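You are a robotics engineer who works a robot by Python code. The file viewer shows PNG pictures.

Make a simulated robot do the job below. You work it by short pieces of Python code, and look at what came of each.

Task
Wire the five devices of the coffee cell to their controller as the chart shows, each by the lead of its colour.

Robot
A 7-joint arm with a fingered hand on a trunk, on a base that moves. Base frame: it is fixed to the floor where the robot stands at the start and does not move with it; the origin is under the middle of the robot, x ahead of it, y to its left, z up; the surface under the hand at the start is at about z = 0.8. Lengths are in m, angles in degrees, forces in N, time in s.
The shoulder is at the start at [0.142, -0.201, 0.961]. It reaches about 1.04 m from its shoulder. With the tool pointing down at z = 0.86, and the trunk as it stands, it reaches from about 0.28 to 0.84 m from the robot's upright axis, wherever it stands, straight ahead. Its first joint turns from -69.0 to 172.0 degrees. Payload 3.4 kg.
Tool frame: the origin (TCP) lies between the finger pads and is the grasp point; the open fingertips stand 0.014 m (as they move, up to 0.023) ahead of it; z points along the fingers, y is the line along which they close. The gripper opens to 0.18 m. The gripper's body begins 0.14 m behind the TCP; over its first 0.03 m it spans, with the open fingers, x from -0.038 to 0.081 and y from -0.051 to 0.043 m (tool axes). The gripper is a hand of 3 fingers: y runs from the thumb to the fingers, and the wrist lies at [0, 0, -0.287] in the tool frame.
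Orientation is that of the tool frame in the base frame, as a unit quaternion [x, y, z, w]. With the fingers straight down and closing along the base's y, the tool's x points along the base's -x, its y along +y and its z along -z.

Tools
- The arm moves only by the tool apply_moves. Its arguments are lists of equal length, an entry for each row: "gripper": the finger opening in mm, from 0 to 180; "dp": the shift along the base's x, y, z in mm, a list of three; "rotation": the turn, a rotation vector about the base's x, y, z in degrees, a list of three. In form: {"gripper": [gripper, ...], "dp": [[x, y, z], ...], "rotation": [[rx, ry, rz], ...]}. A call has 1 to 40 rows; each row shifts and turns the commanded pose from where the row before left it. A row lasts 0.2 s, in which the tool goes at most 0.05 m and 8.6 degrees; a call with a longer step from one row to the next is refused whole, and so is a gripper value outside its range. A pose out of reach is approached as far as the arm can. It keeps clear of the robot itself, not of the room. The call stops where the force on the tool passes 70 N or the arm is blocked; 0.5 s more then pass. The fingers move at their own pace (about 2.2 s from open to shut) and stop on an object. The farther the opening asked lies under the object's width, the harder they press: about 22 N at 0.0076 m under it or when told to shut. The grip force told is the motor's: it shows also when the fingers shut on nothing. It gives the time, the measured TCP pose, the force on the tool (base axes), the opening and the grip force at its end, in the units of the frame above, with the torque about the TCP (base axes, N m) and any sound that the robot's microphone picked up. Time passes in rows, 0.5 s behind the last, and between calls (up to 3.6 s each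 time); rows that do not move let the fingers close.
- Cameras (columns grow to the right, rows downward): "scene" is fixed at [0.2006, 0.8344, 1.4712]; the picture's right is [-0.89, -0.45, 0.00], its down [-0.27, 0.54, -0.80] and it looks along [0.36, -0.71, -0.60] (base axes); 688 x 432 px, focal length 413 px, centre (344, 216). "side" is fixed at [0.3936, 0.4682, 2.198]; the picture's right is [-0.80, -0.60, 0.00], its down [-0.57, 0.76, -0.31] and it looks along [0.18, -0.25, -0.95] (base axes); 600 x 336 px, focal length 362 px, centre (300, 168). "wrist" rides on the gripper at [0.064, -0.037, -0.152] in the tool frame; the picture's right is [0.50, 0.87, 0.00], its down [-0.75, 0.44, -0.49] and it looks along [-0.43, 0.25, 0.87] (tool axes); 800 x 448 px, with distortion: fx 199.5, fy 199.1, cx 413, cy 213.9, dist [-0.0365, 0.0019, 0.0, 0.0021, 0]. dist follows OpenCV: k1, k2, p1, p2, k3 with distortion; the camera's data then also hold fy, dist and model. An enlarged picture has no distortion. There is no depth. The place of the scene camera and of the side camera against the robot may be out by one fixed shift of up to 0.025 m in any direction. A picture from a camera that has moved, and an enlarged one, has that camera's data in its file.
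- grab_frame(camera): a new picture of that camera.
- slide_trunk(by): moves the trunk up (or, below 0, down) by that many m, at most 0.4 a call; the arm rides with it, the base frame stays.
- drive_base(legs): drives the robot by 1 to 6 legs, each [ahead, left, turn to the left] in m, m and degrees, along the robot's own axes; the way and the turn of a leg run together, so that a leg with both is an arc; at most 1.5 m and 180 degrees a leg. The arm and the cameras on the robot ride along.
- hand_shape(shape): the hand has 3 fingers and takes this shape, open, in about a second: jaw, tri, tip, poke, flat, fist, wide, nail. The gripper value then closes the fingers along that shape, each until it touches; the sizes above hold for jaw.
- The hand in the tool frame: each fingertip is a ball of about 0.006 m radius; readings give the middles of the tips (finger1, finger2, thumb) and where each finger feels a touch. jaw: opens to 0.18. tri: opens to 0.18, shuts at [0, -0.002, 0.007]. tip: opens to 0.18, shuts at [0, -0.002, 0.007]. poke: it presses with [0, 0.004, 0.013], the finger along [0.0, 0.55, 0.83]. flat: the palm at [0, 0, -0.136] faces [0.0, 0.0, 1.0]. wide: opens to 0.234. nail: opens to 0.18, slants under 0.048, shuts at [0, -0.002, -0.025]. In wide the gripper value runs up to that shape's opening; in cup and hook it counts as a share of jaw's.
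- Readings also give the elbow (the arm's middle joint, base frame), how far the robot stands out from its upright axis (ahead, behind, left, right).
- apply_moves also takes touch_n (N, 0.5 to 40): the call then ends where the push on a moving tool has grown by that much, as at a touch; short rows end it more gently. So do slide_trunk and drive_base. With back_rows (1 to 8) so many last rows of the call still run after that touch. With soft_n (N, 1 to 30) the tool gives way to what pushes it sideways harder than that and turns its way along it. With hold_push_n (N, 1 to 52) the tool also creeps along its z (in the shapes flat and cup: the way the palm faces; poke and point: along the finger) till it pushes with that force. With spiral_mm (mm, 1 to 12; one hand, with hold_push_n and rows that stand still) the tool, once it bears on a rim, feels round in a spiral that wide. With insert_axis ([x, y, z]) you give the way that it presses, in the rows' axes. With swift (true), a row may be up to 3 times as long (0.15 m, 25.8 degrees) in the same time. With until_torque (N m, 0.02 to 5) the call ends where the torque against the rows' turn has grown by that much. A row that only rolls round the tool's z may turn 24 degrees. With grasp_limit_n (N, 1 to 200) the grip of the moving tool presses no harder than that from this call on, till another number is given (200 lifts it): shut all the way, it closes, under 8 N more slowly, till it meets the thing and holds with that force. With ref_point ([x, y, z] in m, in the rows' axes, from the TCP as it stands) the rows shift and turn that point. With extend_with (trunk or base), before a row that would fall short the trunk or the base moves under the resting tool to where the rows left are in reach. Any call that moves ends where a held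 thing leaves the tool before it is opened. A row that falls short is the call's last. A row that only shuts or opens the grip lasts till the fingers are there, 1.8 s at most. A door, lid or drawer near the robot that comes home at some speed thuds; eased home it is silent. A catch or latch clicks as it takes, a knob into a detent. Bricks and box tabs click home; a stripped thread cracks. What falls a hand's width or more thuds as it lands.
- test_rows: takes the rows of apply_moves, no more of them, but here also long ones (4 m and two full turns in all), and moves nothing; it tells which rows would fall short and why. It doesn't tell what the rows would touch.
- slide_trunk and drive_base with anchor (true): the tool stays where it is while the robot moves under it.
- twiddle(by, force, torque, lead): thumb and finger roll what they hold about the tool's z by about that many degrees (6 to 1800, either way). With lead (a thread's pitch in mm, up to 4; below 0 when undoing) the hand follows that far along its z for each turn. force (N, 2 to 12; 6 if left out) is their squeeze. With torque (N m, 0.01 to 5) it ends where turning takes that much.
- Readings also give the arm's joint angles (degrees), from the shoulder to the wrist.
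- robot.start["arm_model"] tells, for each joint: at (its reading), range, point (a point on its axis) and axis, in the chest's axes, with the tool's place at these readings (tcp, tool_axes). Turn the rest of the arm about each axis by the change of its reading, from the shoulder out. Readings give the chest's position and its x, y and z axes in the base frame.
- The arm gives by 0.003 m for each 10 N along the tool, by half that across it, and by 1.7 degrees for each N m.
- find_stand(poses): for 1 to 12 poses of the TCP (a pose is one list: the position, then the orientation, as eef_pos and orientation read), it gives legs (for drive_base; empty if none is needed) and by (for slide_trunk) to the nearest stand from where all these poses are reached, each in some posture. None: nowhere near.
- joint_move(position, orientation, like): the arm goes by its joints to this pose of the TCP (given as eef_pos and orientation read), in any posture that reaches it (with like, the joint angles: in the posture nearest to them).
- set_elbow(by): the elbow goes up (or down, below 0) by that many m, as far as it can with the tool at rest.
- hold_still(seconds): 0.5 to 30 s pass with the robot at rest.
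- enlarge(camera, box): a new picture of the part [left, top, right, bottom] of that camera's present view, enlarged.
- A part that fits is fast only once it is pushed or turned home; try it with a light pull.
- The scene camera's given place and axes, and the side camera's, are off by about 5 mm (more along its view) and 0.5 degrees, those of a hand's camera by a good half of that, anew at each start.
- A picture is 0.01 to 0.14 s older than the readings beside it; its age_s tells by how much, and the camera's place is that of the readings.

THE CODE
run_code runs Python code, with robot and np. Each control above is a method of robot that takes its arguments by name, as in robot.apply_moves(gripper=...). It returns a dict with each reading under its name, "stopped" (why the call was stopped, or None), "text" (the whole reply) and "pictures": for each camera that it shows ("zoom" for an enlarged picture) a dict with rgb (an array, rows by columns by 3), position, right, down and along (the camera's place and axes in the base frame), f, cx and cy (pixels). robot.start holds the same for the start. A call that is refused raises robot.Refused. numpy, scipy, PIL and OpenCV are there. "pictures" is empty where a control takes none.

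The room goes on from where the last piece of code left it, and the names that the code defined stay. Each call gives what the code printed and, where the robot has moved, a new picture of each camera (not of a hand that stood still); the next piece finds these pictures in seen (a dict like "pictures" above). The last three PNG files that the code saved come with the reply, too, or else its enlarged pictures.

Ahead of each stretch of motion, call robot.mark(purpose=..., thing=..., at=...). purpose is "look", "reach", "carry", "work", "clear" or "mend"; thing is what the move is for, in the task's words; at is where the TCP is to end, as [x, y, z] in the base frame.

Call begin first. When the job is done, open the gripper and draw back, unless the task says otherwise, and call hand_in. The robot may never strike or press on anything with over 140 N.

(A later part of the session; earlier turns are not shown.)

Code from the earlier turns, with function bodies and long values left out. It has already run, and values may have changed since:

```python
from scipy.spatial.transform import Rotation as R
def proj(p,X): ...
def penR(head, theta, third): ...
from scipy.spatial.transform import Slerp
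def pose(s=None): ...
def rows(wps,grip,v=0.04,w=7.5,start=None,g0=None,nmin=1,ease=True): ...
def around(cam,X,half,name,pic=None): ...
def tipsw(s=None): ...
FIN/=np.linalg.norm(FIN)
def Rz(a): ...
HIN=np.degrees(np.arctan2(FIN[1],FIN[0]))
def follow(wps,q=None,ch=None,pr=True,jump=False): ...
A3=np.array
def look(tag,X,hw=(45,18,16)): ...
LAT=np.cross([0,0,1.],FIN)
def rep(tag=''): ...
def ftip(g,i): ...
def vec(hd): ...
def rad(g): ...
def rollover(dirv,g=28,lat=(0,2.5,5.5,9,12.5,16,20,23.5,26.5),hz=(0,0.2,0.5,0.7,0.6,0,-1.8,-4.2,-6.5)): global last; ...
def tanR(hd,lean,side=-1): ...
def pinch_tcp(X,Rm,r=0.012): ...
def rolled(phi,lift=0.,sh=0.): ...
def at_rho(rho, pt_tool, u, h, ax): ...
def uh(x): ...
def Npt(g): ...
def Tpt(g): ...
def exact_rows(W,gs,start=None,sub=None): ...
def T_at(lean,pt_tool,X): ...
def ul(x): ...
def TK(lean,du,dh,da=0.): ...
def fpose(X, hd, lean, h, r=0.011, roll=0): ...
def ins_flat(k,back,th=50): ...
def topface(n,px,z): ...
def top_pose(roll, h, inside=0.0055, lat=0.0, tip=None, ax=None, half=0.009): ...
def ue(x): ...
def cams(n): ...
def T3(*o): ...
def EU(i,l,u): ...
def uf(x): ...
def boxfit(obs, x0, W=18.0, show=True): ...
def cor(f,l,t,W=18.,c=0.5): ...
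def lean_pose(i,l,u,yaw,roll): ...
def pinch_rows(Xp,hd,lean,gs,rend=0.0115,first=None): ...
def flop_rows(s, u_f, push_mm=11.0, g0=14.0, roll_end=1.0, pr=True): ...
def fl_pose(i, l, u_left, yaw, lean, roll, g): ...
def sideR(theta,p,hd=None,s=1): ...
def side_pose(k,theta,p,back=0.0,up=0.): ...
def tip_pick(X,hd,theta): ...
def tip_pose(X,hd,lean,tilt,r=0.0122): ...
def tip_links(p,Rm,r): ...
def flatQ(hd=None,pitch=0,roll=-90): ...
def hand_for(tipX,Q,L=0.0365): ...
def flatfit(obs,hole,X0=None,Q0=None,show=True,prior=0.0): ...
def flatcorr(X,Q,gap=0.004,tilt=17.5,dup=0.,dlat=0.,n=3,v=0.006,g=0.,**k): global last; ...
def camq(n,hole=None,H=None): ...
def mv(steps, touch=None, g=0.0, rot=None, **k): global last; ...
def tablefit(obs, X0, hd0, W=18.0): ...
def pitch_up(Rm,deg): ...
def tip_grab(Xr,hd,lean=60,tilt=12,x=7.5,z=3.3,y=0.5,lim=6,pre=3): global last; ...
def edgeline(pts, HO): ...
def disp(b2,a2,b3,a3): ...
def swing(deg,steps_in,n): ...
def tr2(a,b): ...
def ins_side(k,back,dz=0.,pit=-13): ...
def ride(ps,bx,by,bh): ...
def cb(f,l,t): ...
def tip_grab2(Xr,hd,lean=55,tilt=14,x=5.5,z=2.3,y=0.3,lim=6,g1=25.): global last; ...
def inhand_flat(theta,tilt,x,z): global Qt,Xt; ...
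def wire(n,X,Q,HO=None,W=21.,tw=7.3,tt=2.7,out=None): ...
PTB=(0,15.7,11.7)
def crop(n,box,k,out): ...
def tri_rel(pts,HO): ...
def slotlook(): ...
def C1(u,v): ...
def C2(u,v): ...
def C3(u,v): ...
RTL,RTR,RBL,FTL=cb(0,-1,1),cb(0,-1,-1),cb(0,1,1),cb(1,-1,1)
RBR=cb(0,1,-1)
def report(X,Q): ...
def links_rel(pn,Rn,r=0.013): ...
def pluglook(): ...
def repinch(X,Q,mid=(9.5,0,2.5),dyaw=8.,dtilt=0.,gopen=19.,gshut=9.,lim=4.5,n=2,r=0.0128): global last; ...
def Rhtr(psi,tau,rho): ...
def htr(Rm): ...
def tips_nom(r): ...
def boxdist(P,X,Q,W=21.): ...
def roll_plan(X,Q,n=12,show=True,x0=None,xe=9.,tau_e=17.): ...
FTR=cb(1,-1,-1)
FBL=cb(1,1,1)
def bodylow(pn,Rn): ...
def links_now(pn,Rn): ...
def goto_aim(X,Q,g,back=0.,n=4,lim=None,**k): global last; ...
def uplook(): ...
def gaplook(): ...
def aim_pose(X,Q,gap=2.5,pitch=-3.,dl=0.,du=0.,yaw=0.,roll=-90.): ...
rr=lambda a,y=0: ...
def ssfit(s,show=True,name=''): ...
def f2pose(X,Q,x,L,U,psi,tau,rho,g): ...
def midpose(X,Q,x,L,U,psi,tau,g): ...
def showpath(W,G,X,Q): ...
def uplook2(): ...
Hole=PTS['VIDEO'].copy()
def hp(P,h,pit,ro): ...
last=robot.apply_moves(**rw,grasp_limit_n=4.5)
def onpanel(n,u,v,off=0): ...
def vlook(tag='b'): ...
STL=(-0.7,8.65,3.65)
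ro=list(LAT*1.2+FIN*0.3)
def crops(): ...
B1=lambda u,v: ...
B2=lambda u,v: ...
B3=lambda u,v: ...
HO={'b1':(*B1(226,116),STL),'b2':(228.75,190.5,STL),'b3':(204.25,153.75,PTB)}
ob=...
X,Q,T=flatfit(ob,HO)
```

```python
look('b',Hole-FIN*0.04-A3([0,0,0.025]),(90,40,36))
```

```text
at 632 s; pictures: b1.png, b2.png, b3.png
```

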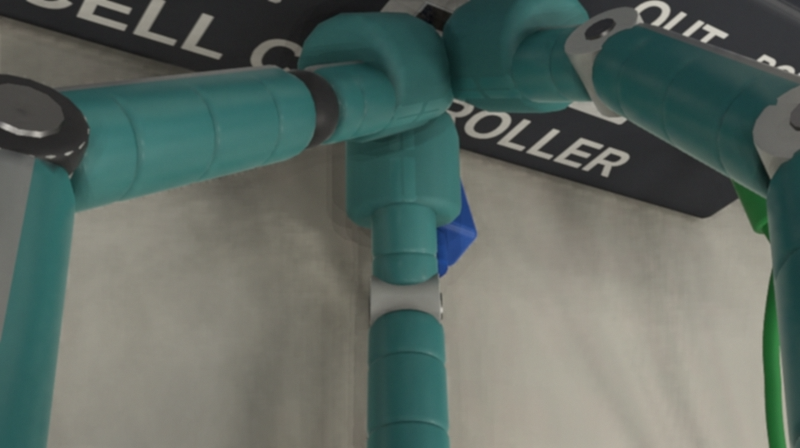

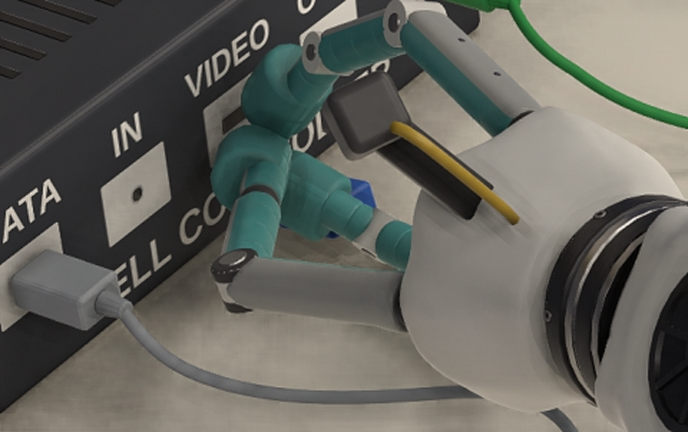

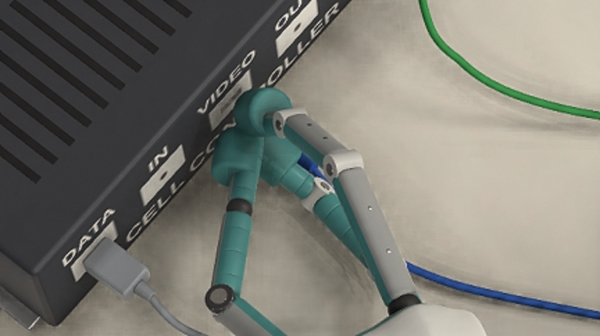

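```python
robot.mark(purpose="mend",thing="dropped blue plug: pick it up again",at=[0.752,0.08,0.85])
p0,R0=pose(); Rh=penR(HIN+6,57,'thumb'); sl=Slerp([0,1],R.from_matrix([R0,Rh]))
W=[(p0-FIN*0.008+A3([0,0,0.016]),sl(0.06).as_matrix()),(p0-FIN*0.02-LAT*0.004+A3([0,0,0.025]),sl(0.5).as_matrix()),(A3([0.746,0.082,0.858]),Rh)]
for w_ in W: links_rel(*w_,r=0.022)
rw=rows(W,33,v=0.012,w=7,g0=8); print(len(rw['dp'])); print(robot.test_rows(**rw)['text'])
last=robot.apply_moves(**rw,grasp_limit_n=4.5); rep('hover'); print(last['joint angles'])
pic=robot.grab_frame(camera='wrist')['pictures']['wrist']; Xl=A3([0.765,0.08,0.81])
around('wrist',Xl,55,'b1',pic); around('scene',Xl,26,'b2'); around('side',Xl,24,'b3')
```

```text
f1 [[-31.0, -7.0, 74.0], [-46.0, -16.0, 105.0], [-89.0, -6.0, 133.0]]
   f2 [[-42.0, -4.0, 38.0], [-73.0, -8.0, 20.0], [-123.0, 4.0, 23.0]]
   th [[-24.0, 25.0, 55.0], [-31.0, 60.0, 60.0], [-70.0, 92.0, 75.0]]
   f1 [[-45.0, -19.0, 71.0], [-63.0, -44.0, 90.0], [-105.0, -48.0, 120.0]]
   f2 [[-54.0, 7.0, 45.0], [-85.0, 19.0, 29.0], [-133.0, 32.0, 42.0]]
   th [[-34.0, 17.0, 76.0], [-36.0, 42.0, 102.0], [-71.0, 61.0, 134.0]]
   f1 [[-53.0, -24.0, 46.0], [-75.0, -52.0, 44.0], [-119.0, -70.0, 66.0]]
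   f2 [[-57.0, 14.0, 46.0], [-84.0, 37.0, 44.0], [-131.0, 45.0, 66.0]]
   th [[-37.0, -3.0, 74.0], [-37.0, -3.0, 110.0], [-71.0, -7.0, 149.0]]
16
every row is in reach
fingertips at the last pose, as now bent (base frame): [[0.751, 0.076, 0.849], [0.753, 0.092, 0.854], [0.752, 0.082, 0.856]]
hover None [0.7445, 0.0829, 0.8575] [-0.1, 0.0, -0.5] ['clock: 635.8', 'opening: 0.0314', 'grasp_force: 0.1', 'fingertips: [[0.0195, 0.0112, 0.0082], [-0.0196, 0.0112, 0.0073], [-0.0009, -0.0232, 0.0073]]']
[43.4, 112.9, -40.3, 103.1, 49.5, -24.0, -109.9]
at 636 s; pictures: scene, wrist, side, b1.png, b2.png, b3.png
```

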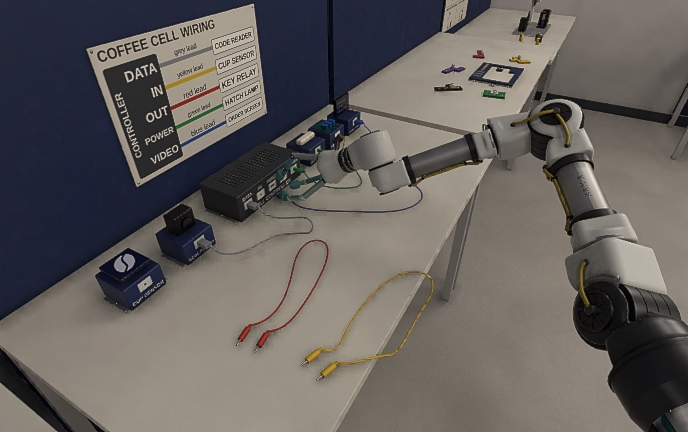

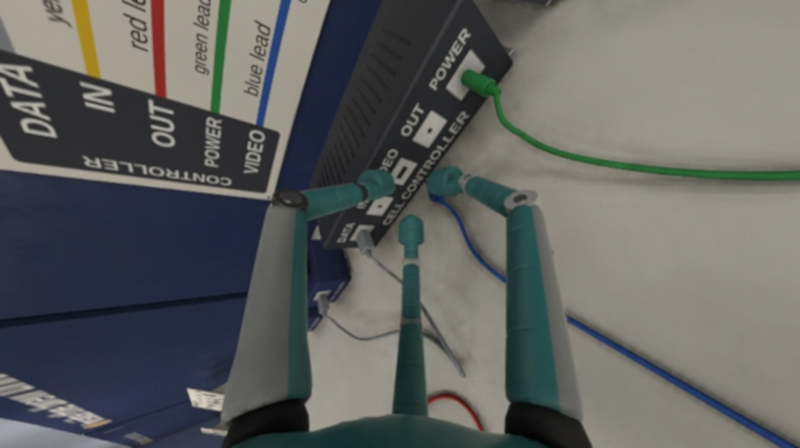

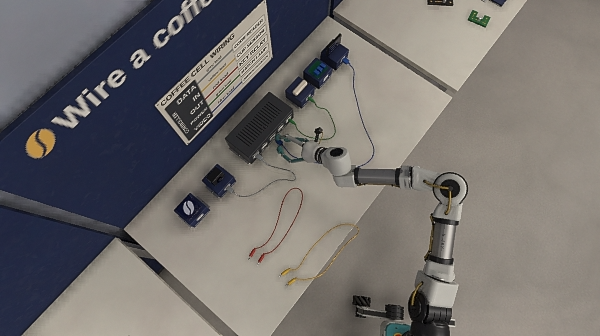

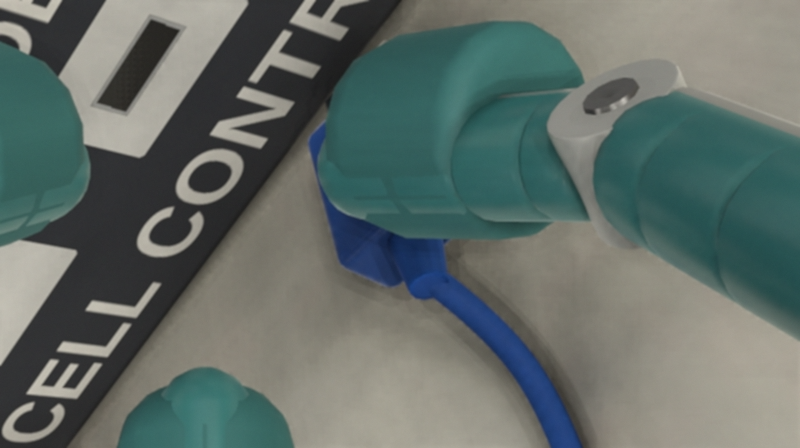

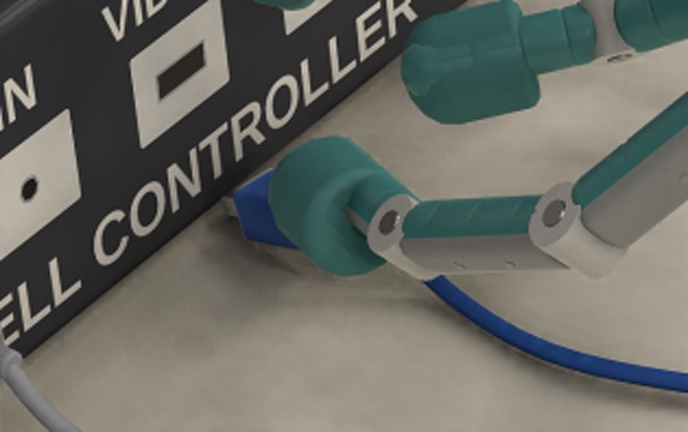

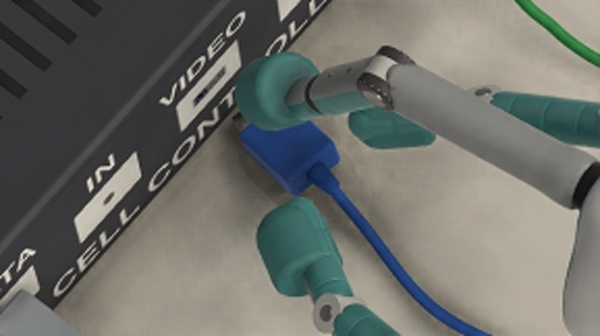

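```python
Xl=A3([0.775,0.082,0.807])
around('wrist',Xl,36,'b1'); around('scene',Xl,18,'b2'); around('side',Xl,15,'b3')
```

```text
at 636 s; pictures: b1.png, b2.png, b3.png
```

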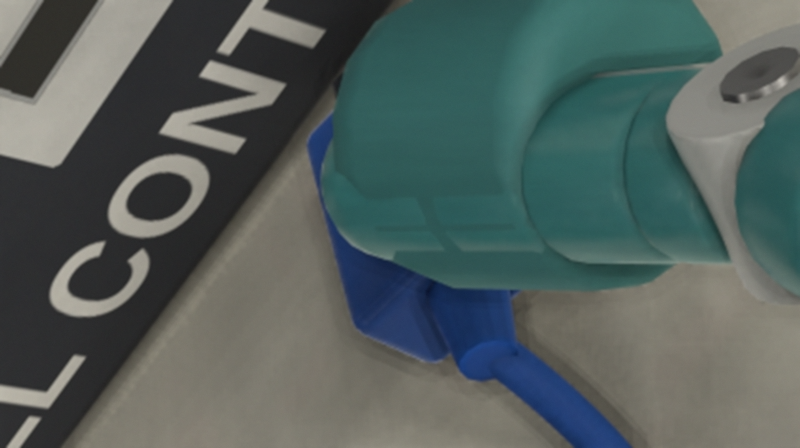

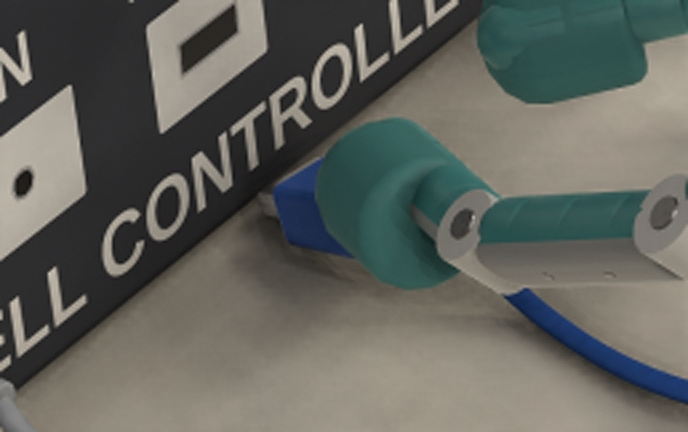

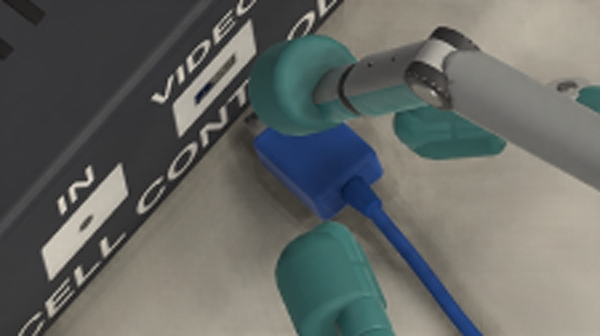

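```python
ob=[('b3',256,142,FTL),('b3',318,200,RTL),('b3',326,217,RBL),('b3',376,152,RTR),('b3',381,172,RBR),('b2',275,189,FTL),('b2',288,239,FBL),('b1',310,148,FTL),('b1',361,327,RTL),('b1',437,358,RBL)]
HO={'b1':(60,167,(0,15.7,-11.4)),'b2':(148,8,PTB),'b3':(172,100,PTB)}
HO['b2']=(181,46,STL)
X0=A3([0.762,0.085,0.812]); Q0=flatQ(HIN,-10,-90)
X,Q,T=flatfit(ob,HO,X0,Q0)
for nm,m in (('RBL',RBL),('RBR',RBR),('FBL',FBL),('FBR',(26.5,4.6,-10))):
    P=X+Q@A3(m)/1000; print(nm,(A3([(P-Hole)@FIN,(P-Hole)@LAT,P[2]-0.8])*1000).round(1))
Xb,Qb=boxfit(ob,(X,HIN,-10,-90),W=21); print((Xb-X)*1000)
for t in tipsw(): print((Q.T@(t-X)*1000).round(1))
for n in ('b1','b2','b3'): wire(n,X,Q,HO)
```

```text
tip in,left,up [ -3.  -11.5 -35.6] yaw -8.8 pitch -11.3 roll -89.4 rms 0.31 | moved in hand [-1.3 -4.9 -1.5] [ 0.8  1.2 -8.9]
res [0.8 0.1 0.4 0.3 0.7 0.8 0.2 0.6 0.5 0.6]
RBL [-37.2   4.    6. ]
RBR [-40.3 -15.7   5.8]
FBL [-12.    0.1   0.9]
FBR [-15.1 -19.6   0.7]
rear [-39.5, -88.1, -69.7] [0.7606 0.0784 0.8093] yaw -8.2 pitch -13.4 roll -88.7 rms 0.22 cam shifts [ 0.9 -0.2  1.2  1.3  0.1  0.1]
[-0.1148 -1.7331 -1.2306]
[-17.1 -30.6 -18.8]
[-27.6 -28.6  18.9]
[-10.6 -61.4   5.8]
at 636 s; pictures: wb1.png, wb2.png, wb3.png
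```

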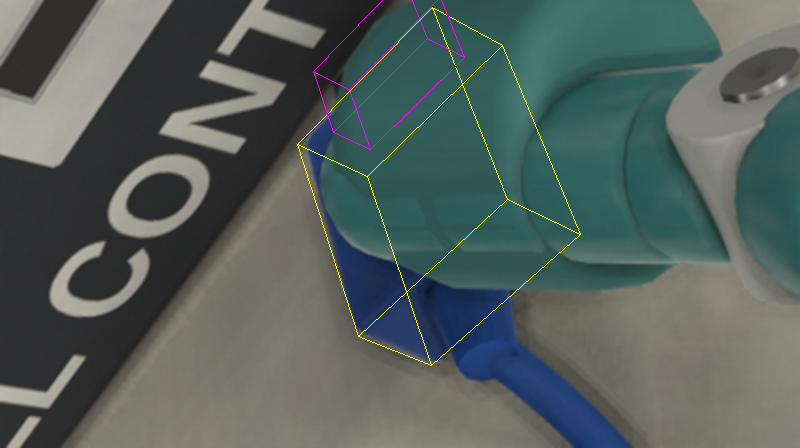

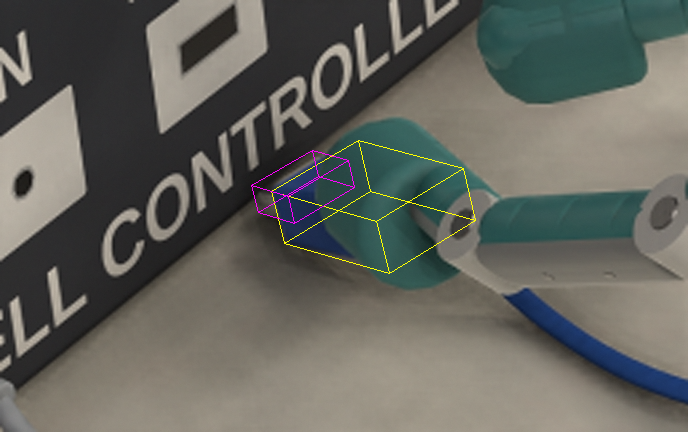

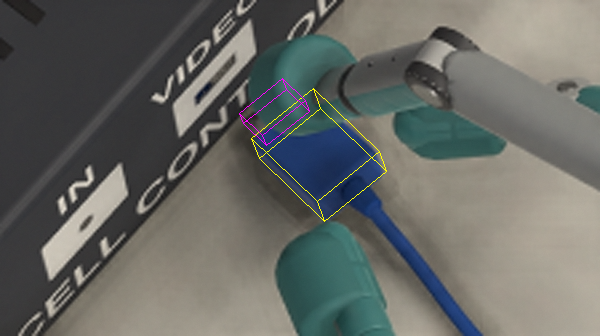

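```python
sh=camq('b1',HO)['position']-cams('b1')['position']; print('wrist pin shift',(sh*1000).round(1))
# finger balls as seen by the fixed cameras (pinned) against the readings
for n in ('b1','b2','b3'): print(n,[proj(camq(n,HO) if n!='b1' else cams(n),t).round() for t in tipsw()])
Xr_=(X-sh+Xb)/2; print(Xr_,Xb,X)
hd=HIN-8.5
Xp=Xr_+Q@A3([0.0045,0,0]); print('pinch height',Xp[2]-0.8)
for r in (0.023,0.019):
    a=tip_pose(Xp,hd,54,0,r=r); links_rel(*a,r=r); print(bodylow(*a))
follow([a])
```

```text
wrist pin shift [0.3 1.5 1.2]
b1 [array([399., 190.]), array([154., 563.]), array([-110.,  202.])]
b2 [array([535.,  35.]), array([422., 151.]), array([367., -75.])]
b3 [array([431., 120.]), array([346., 242.]), array([320., 102.])]
[0.7605 0.0785 0.8093] [0.7606 0.0784 0.8093] [0.7607 0.0801 0.8105]
pinch height 0.008396218016856749
   f1 [[-37.0, -28.0, 8.0], [-66.0, -50.0, 8.0], [-111.0, -55.0, 32.0]]
   f2 [[-31.0, 11.0, 8.0], [-52.0, 41.0, 8.0], [-94.0, 59.0, 32.0]]
   th [[-14.0, -11.0, 36.0], [-13.0, -11.0, 72.0], [-44.0, -7.0, 113.0]]
68
   f1 [[-37.0, -25.0, 8.0], [-65.0, -47.0, 8.0], [-112.0, -54.0, 31.0]]
   f2 [[-32.0, 8.0, 8.0], [-53.0, 37.0, 8.0], [-95.0, 58.0, 31.0]]
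   th [[-18.0, -11.0, 31.0], [-16.0, -11.0, 67.0], [-47.0, -6.0, 110.0]]
67
[  33.   97.  -20.   99.   43.  -49. -108.] err 0.0 margin 45 elbow [ 0.21 -0.03  1.  ] wrist [0.54 0.12 0.99]
at 636 s; pictures: none, as the robot has not moved
```

```python
Xp=Xr_+Q@A3([0.004,0,0]); Xp[2]=0.8085
a=tip_pose(Xp,hd,54,0,r=0.0228)
rw=rows([(a[0]+A3([-0.002,0,0.016]),a[1]),(a[0]+A3([0,0,0.005]),a[1])],33,v=0.012,w=4)
for k in range(4): rw['gripper'].append(33.); rw['dp'].append([0,0,-1.3]); rw['rotation'].append([0,0,0])
last=robot.apply_moves(**rw,touch_n=2.5); rep('down')
for t in tipsw(): print((Q.T@(t-Xr_)*1000).round(1),round(t[2]-0.8,4))
pic=robot.grab_frame(camera='wrist')['pictures']['wrist']; Xl=A3([0.768,0.080,0.81])
around('wrist',Xl,48,'b1',pic); around('scene',Xl,22,'b2'); around('side',Xl,20,'b3')
```

```text
down None [0.7687, 0.077, 0.8207] [0.2, -0.5, 0.3] ['clock: 639.0', 'opening: 0.0314', 'grasp_force: 0.2', 'fingertips: [[0.0195, 0.0112, 0.0082], [-0.0196, 0.0112, 0.0073], [-0.0009, -0.0232, 0.0073]]']
[  8.8   0.4 -19.5] 0.0069
[ 7.8  0.7 19.6] 0.0073
[ 22.2 -30.9   1.5] 0.0352
at 639 s; pictures: scene, wrist, side, b1.png, b2.png, b3.png
```

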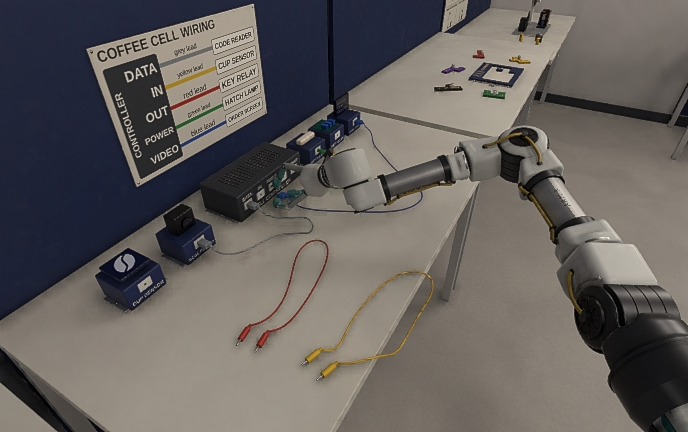

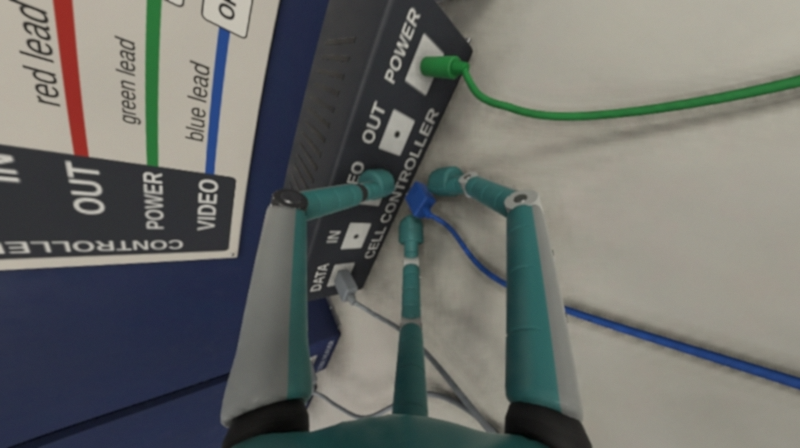

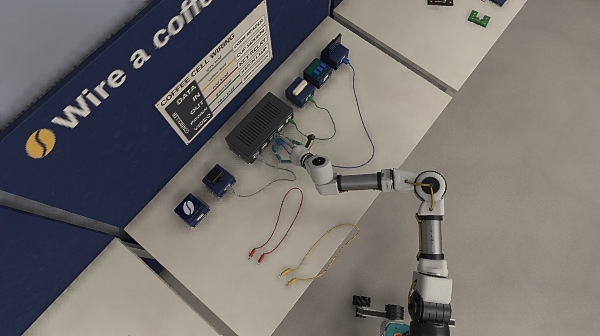

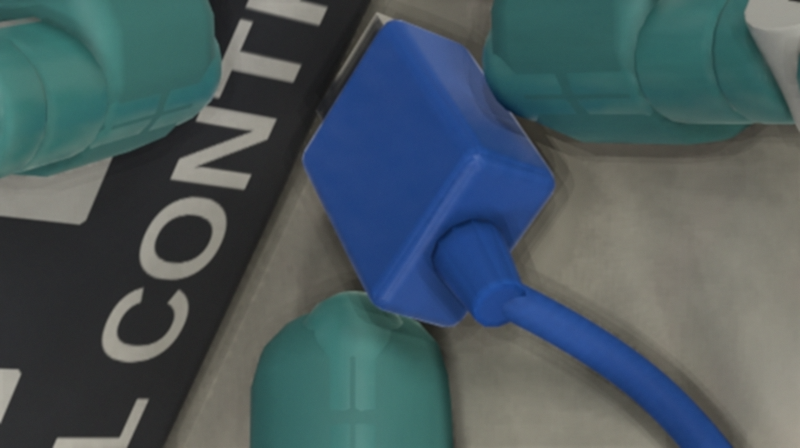

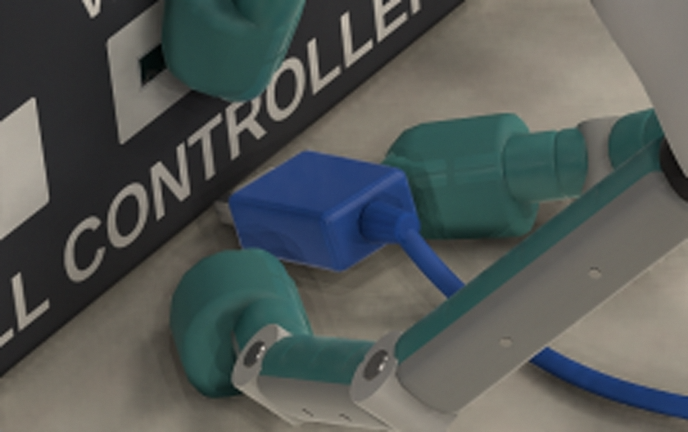

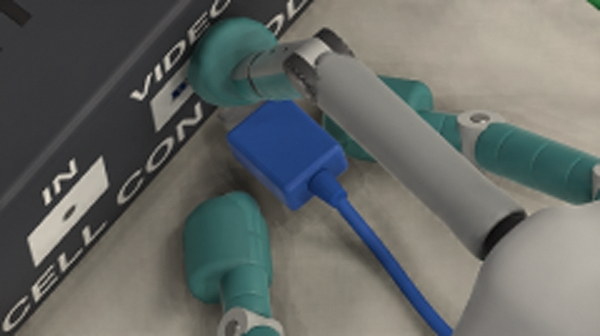

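```python
ob=[('b1',308,157,FTL),('b1',393,23,FTR),('b1',472,158,RTR),('b1',381,304,RTL),('b1',454,321,RBL),('b1',550,183,RBR),
('b2',232,198,FTL),('b2',307,154,FTR),('b2',403,172,RTR),('b2',326,218,RTL),('b2',341,268,RBL),('b2',243,246,FBL),
('b3',229,138,FTL),('b3',286,189,RTL),('b3',343,146,RTR),('b3',294,207,RBL)]
Xb,Qb=boxfit(ob,(Xr_,hd,-12,-90),W=21)
for t in tipsw(): print((Qb.T@(t-Xb)*1000).round(1),round(t[2]-0.8,4))
for nm,m in (('RBL',RBL),('RBR',RBR),('FBL',FBL),('FBR',(26.5,4.6,-10))):
    P=Xb+Qb@A3(m)/1000; print(nm,(A3([(P-Hole)@FIN,(P-Hole)@LAT,P[2]-0.8])*1000).round(1))
for n in ('b1','b2','b3'): print(n,[proj(cams(n),t).round() for t in tipsw()])
```

```text
rear [-38.0, -89.4, -69.3] [0.762  0.0771 0.8097] yaw -9.0 pitch -14.4 roll -90.3 rms 0.29 cam shifts [ 0.7  0.3  0.2 -0.2  1.3 -0.5]
[  7.3   1.1 -18.3] 0.0069
[ 6.2  0.8 20.8] 0.0073
[ 18.9 -31.2   2.2] 0.0352
RBL [-36.    0.9   5.1]
RBR [-39.1 -18.8   5.2]
FBL [-11.1  -3.   -1.4]
FBR [-14.2 -22.7  -1.3]
b1 [array([540.,  70.]), array([354., 353.]), array([154.,  79.])]
b2 [array([424., 175.]), array([273., 271.]), array([253.,  57.])]
b3 [array([356., 119.]), array([251., 209.]), array([247.,  77.])]
at 639 s; pictures: none, as the robot has not moved
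```

```python
p0,R0=pose(); f=Rz(hd)[:,0]; l=Rz(hd)[:,1]; up=A3([0,0,1.])
d=[-l*1.2-f*0.9-up*0.7,-f*0.9-up*0.8,-f*0.8-up*0.5,-f*0.8,A3([0,0,0.])]
last=robot.apply_moves(gripper=[28.,24.,17.,17.,17.],dp=[list(x) for x in d],rotation=[[0,0,0]]*5,grasp_limit_n=9); rep('pinch')
for t in tipsw(): print((Qb.T@(t-Xb)*1000).round(1),round(t[2]-0.8,4))
pic=robot.grab_frame(camera='wrist')['pictures']['wrist']; Xl=A3([0.766,0.080,0.812])
around('wrist',Xl,48,'b1',pic); around('scene',Xl,22,'b2'); around('side',Xl,20,'b3')
```

```text
pinch None [0.7664, 0.0766, 0.8179] [0.0, -0.7, 0.7] ['clock: 640.9', 'opening: 0.0223', 'grasp_force: 9.0', 'fingertips: [[0.0144, 0.004, 0.0059], [-0.0152, 0.0045, 0.006], [-0.0004, -0.0091, 0.0043]]', 'touch: [[0.0098, 0.0048, 0.0059], [-0.0111, 0.004, 0.0057], [0.0001, -0.0052, 0.0058]]']
[  6.3  -3.1 -14. ] 0.0112
[ 6.  -2.6 15.6] 0.0107
[  9.6 -15.9   0.8] 0.0227
at 641 s; pictures: scene, wrist, side, b1.png, b2.png, b3.png
```

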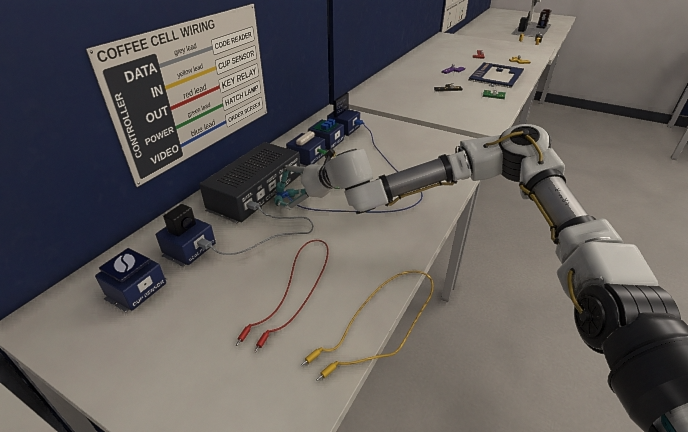

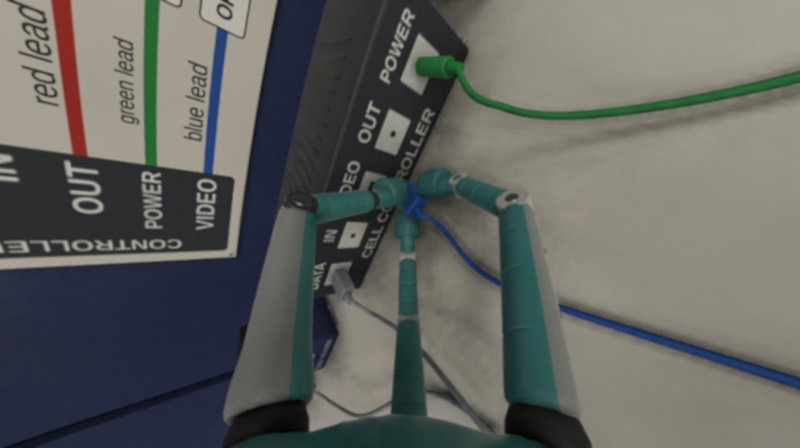

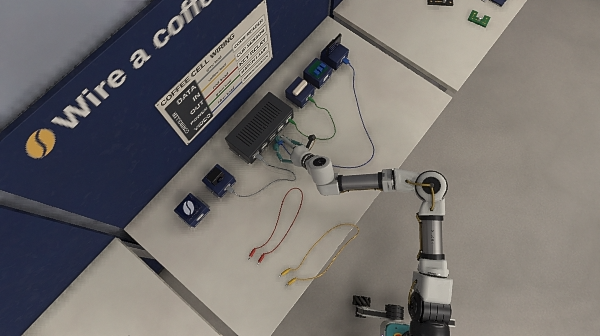

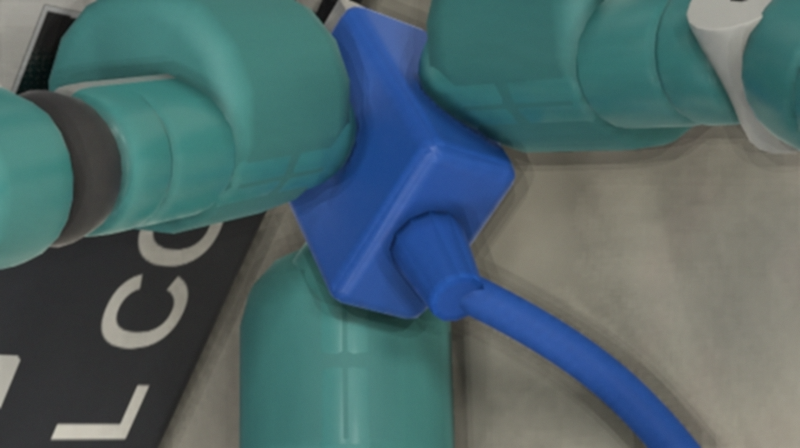

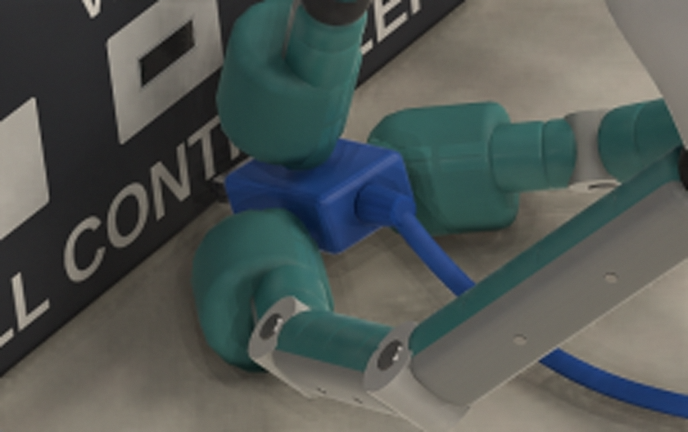

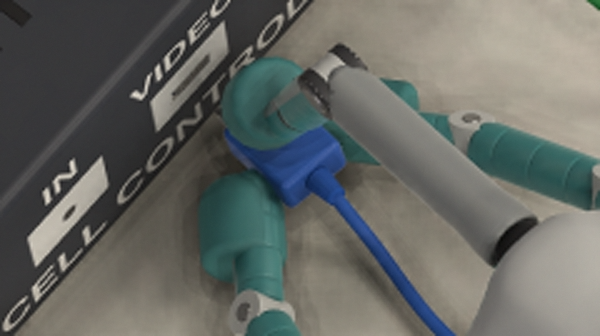

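```python
ob=[('b1',354,10,FTR),('b1',435,149,RTR),('b1',338,297,RTL),('b1',412,316,RBL),('b1',511,176,RBR),
('b2',228,179,FTL),('b2',398,153,RTR),('b2',319,199,RTL),('b2',333,249,RBL),
('b3',226,133,FTL),('b3',284,186,RTL),('b3',341,143,RTR),('b3',291,205,RBL)]
Xb,Qb=boxfit(ob,(Xb,hd,-12,-90),W=21)
for t in tipsw(): print((Qb.T@(t-Xb)*1000).round(1),round(t[2]-0.8,4))
p,Rm=pose(); Xt=Rm.T@(Xb-p); Qt=Rm.T@Qb
fin=hand_for(Hole-FIN*0.0045+LAT*0.0003+A3([0,0,-0.0005]),flatQ(HIN,-1,-90)); links_now(*fin); print(htr(fin[1])); follow([fin])
```

```text
rear [-38.8, -87.9, -64.6] [0.7613 0.0786 0.8144] yaw -9.8 pitch -13.8 roll -90.5 rms 0.21 cam shifts [ 1.1  0.1  0.6  0.2  0.9 -0.2]
[  8.7   1.2 -15.2] 0.0112
[ 8.   1.7 14.4] 0.0107
[ 11.8 -11.5  -0.4] 0.0227
   f1 [[-35.0, -14.0, 35.0], [-58.0, -40.0, 29.0], [-107.0, -57.0, 40.0]]
   f2 [[-35.0, 13.0, 34.0], [-60.0, 39.0, 29.0], [-110.0, 53.0, 40.0]]
   th [[-28.0, -0.0, 50.0], [-35.0, -1.0, 86.0], [-73.0, -1.0, 125.0]]
[-1.158  23.1437  0.0467]
[ 52. 104. -51. 100.  14. -28. -83.] err 0.0 margin 43 elbow [ 0.17 -0.05  1.03] wrist [0.5  0.09 0.96]
at 641 s; pictures: none, as the robot has not moved
```

```python
robot.mark(purpose="carry",thing="second plug of the blue lead to VIDEO",at=[float(x) for x in fin[0]])
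fin=hand_for(Hole-FIN*0.0042-LAT*0.0004+A3([0,0,-0.0007]),flatQ(HIN,-0.5,-90))
p,Rm=pose(); sl=Slerp([0,1],R.from_matrix([Rm,fin[1]]))
W=[(p-FIN*0.005+A3([0,0,0.008])+LAT*0.001,sl(0.25).as_matrix()),(fin[0]-FIN*0.004-A3([0,0,0.003]),sl(0.9).as_matrix()),fin]
rw=rows(W,17,v=0.007,w=4)
last=robot.apply_moves(**rw); rep('at slot')
vlook()
```

```text
at slot None [0.7602, 0.0859, 0.8426] [0.3, 0.9, 1.0] ['clock: 642.9', 'opening: 0.0221', 'grasp_force: 8.9', 'fingertips: [[0.0138, 0.0049, 0.0064], [-0.0157, 0.0047, 0.0047], [0.0005, -0.0093, 0.0032]]', 'touch: [[0.01, 0.0051, 0.0057], [-0.0116, 0.0054, 0.0052], [0.0005, -0.0049, 0.0063]]']
at 643 s; pictures: scene, wrist, side, b1.png, b2.png, b3.png
```

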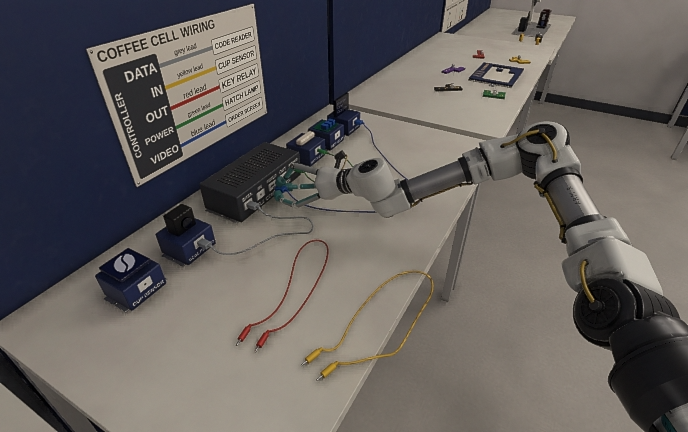

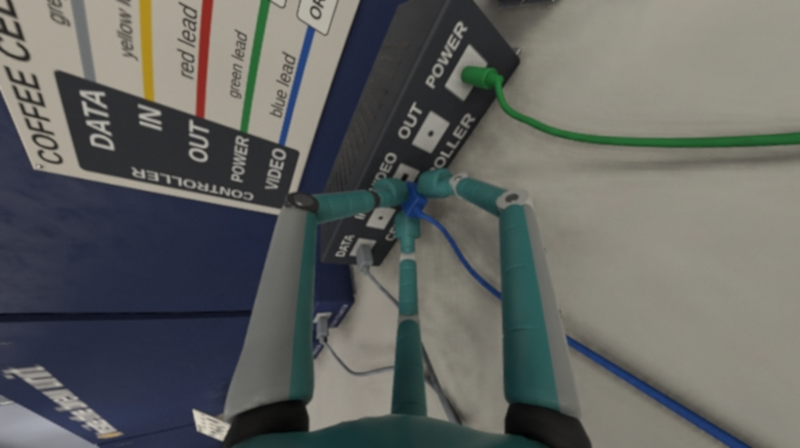

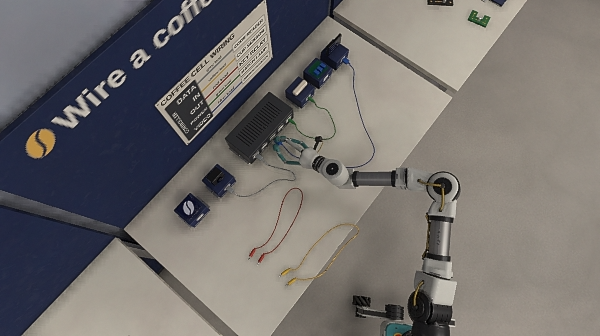

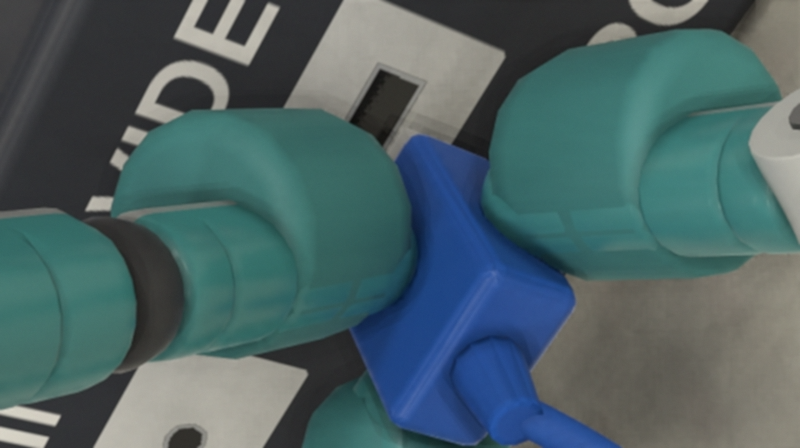

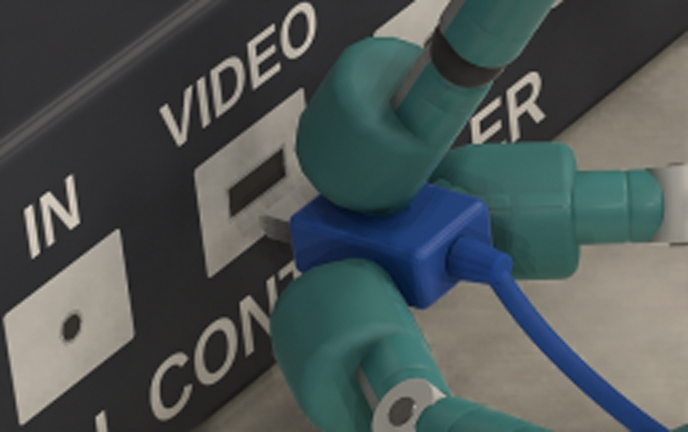

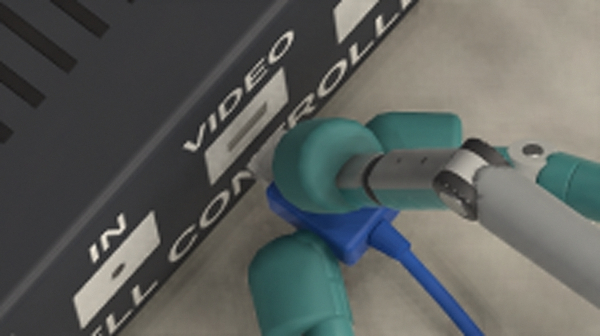

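```python
STR2=(-0.7,-6.6,3.55)
HO={'b1':(382,68,STR2),'b2':(228.75,190.5,STL),'b3':(204.25,153.75,PTB)}
ob=[('b1',419,138,FTR),('b1',493,274,RTR),('b1',396,421,RTL),('b1',472,442,RBL),('b1',571,299,RBR),
('b2',292,218,FTL),('b2',410,255,RTL),('b2',421,305,RBL),('b2',485,203,RTR),
('b3',269,190,FTL),('b3',344,245,RTL),('b3',350,263,RBL)]
X,Q,T=flatfit(ob,HO); 
for t in tipsw(): print((Q.T@(t-X)*1000).round(1))
print(onpanel('b1',505,52),onpanel('b1',419,85,-0.7))
for n in ('b1','b2','b3'): wire(n,X,Q,HO)
```

```text
tip in,left,up [-7.5  1.6 -0. ] yaw -1.4 pitch -2.4 roll -89.4 rms 0.54 | moved in hand [-0.3  1.8  2.5] [ 0.7  1.8 -1.5]
res [1.3 0.7 0.8 1.2 0.7 0.2 0.9 0.2 0.4 0.6 2.  1.3]
[  9.7   4.3 -16.2]
[ 6.8  3.9 13.2]
[ 11.1 -10.   -2.7]
[-13.9 -10.4] [-6.3 -2. ]
at 643 s; pictures: wb1.png, wb2.png, wb3.png
```

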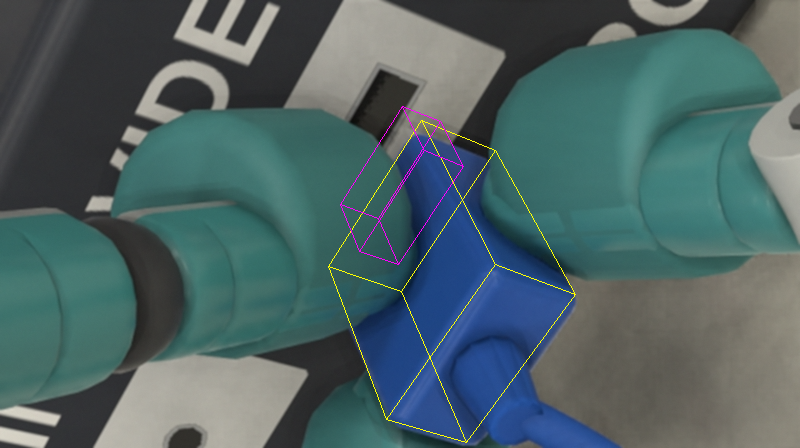

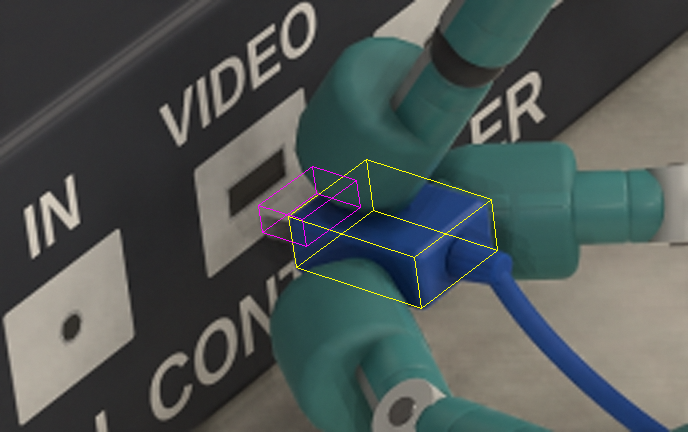

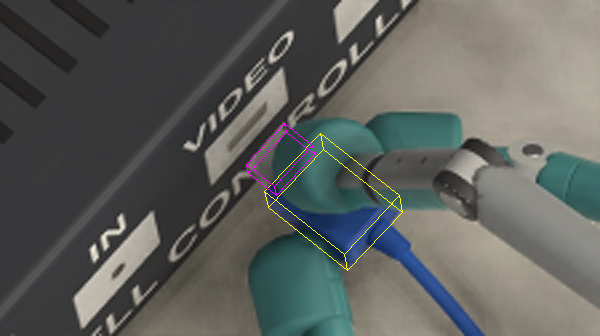

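```python
SLOTC=(1.0,0.75)
goto_aim(X,Q,17,n=3,gap=1.8,pitch=-0.3)
vlook(); crop('b1',(300,0,600,240),3,'c1'); crop('b2',(200,110,500,300),3,'c2'); crop('b3',(190,55,370,255),4,'c3')
```

```text
None [0.7676, 0.0825, 0.8434] [-0.3, -0.7, -1.7] ['clock: 644.2', 'opening: 0.022', 'grasp_force: 9.5', 'fingertips: [[0.0138, 0.0049, 0.0064], [-0.0148, 0.005, 0.0065], [0.0005, -0.0093, 0.0032]]', 'touch: [[0.0101, 0.005, 0.0053], [-0.011, 0.0052, 0.006], [-0.0003, -0.0043, 0.0065]]']
at 644 s; pictures: scene, wrist, side, c1.png, c2.png, c3.png
```

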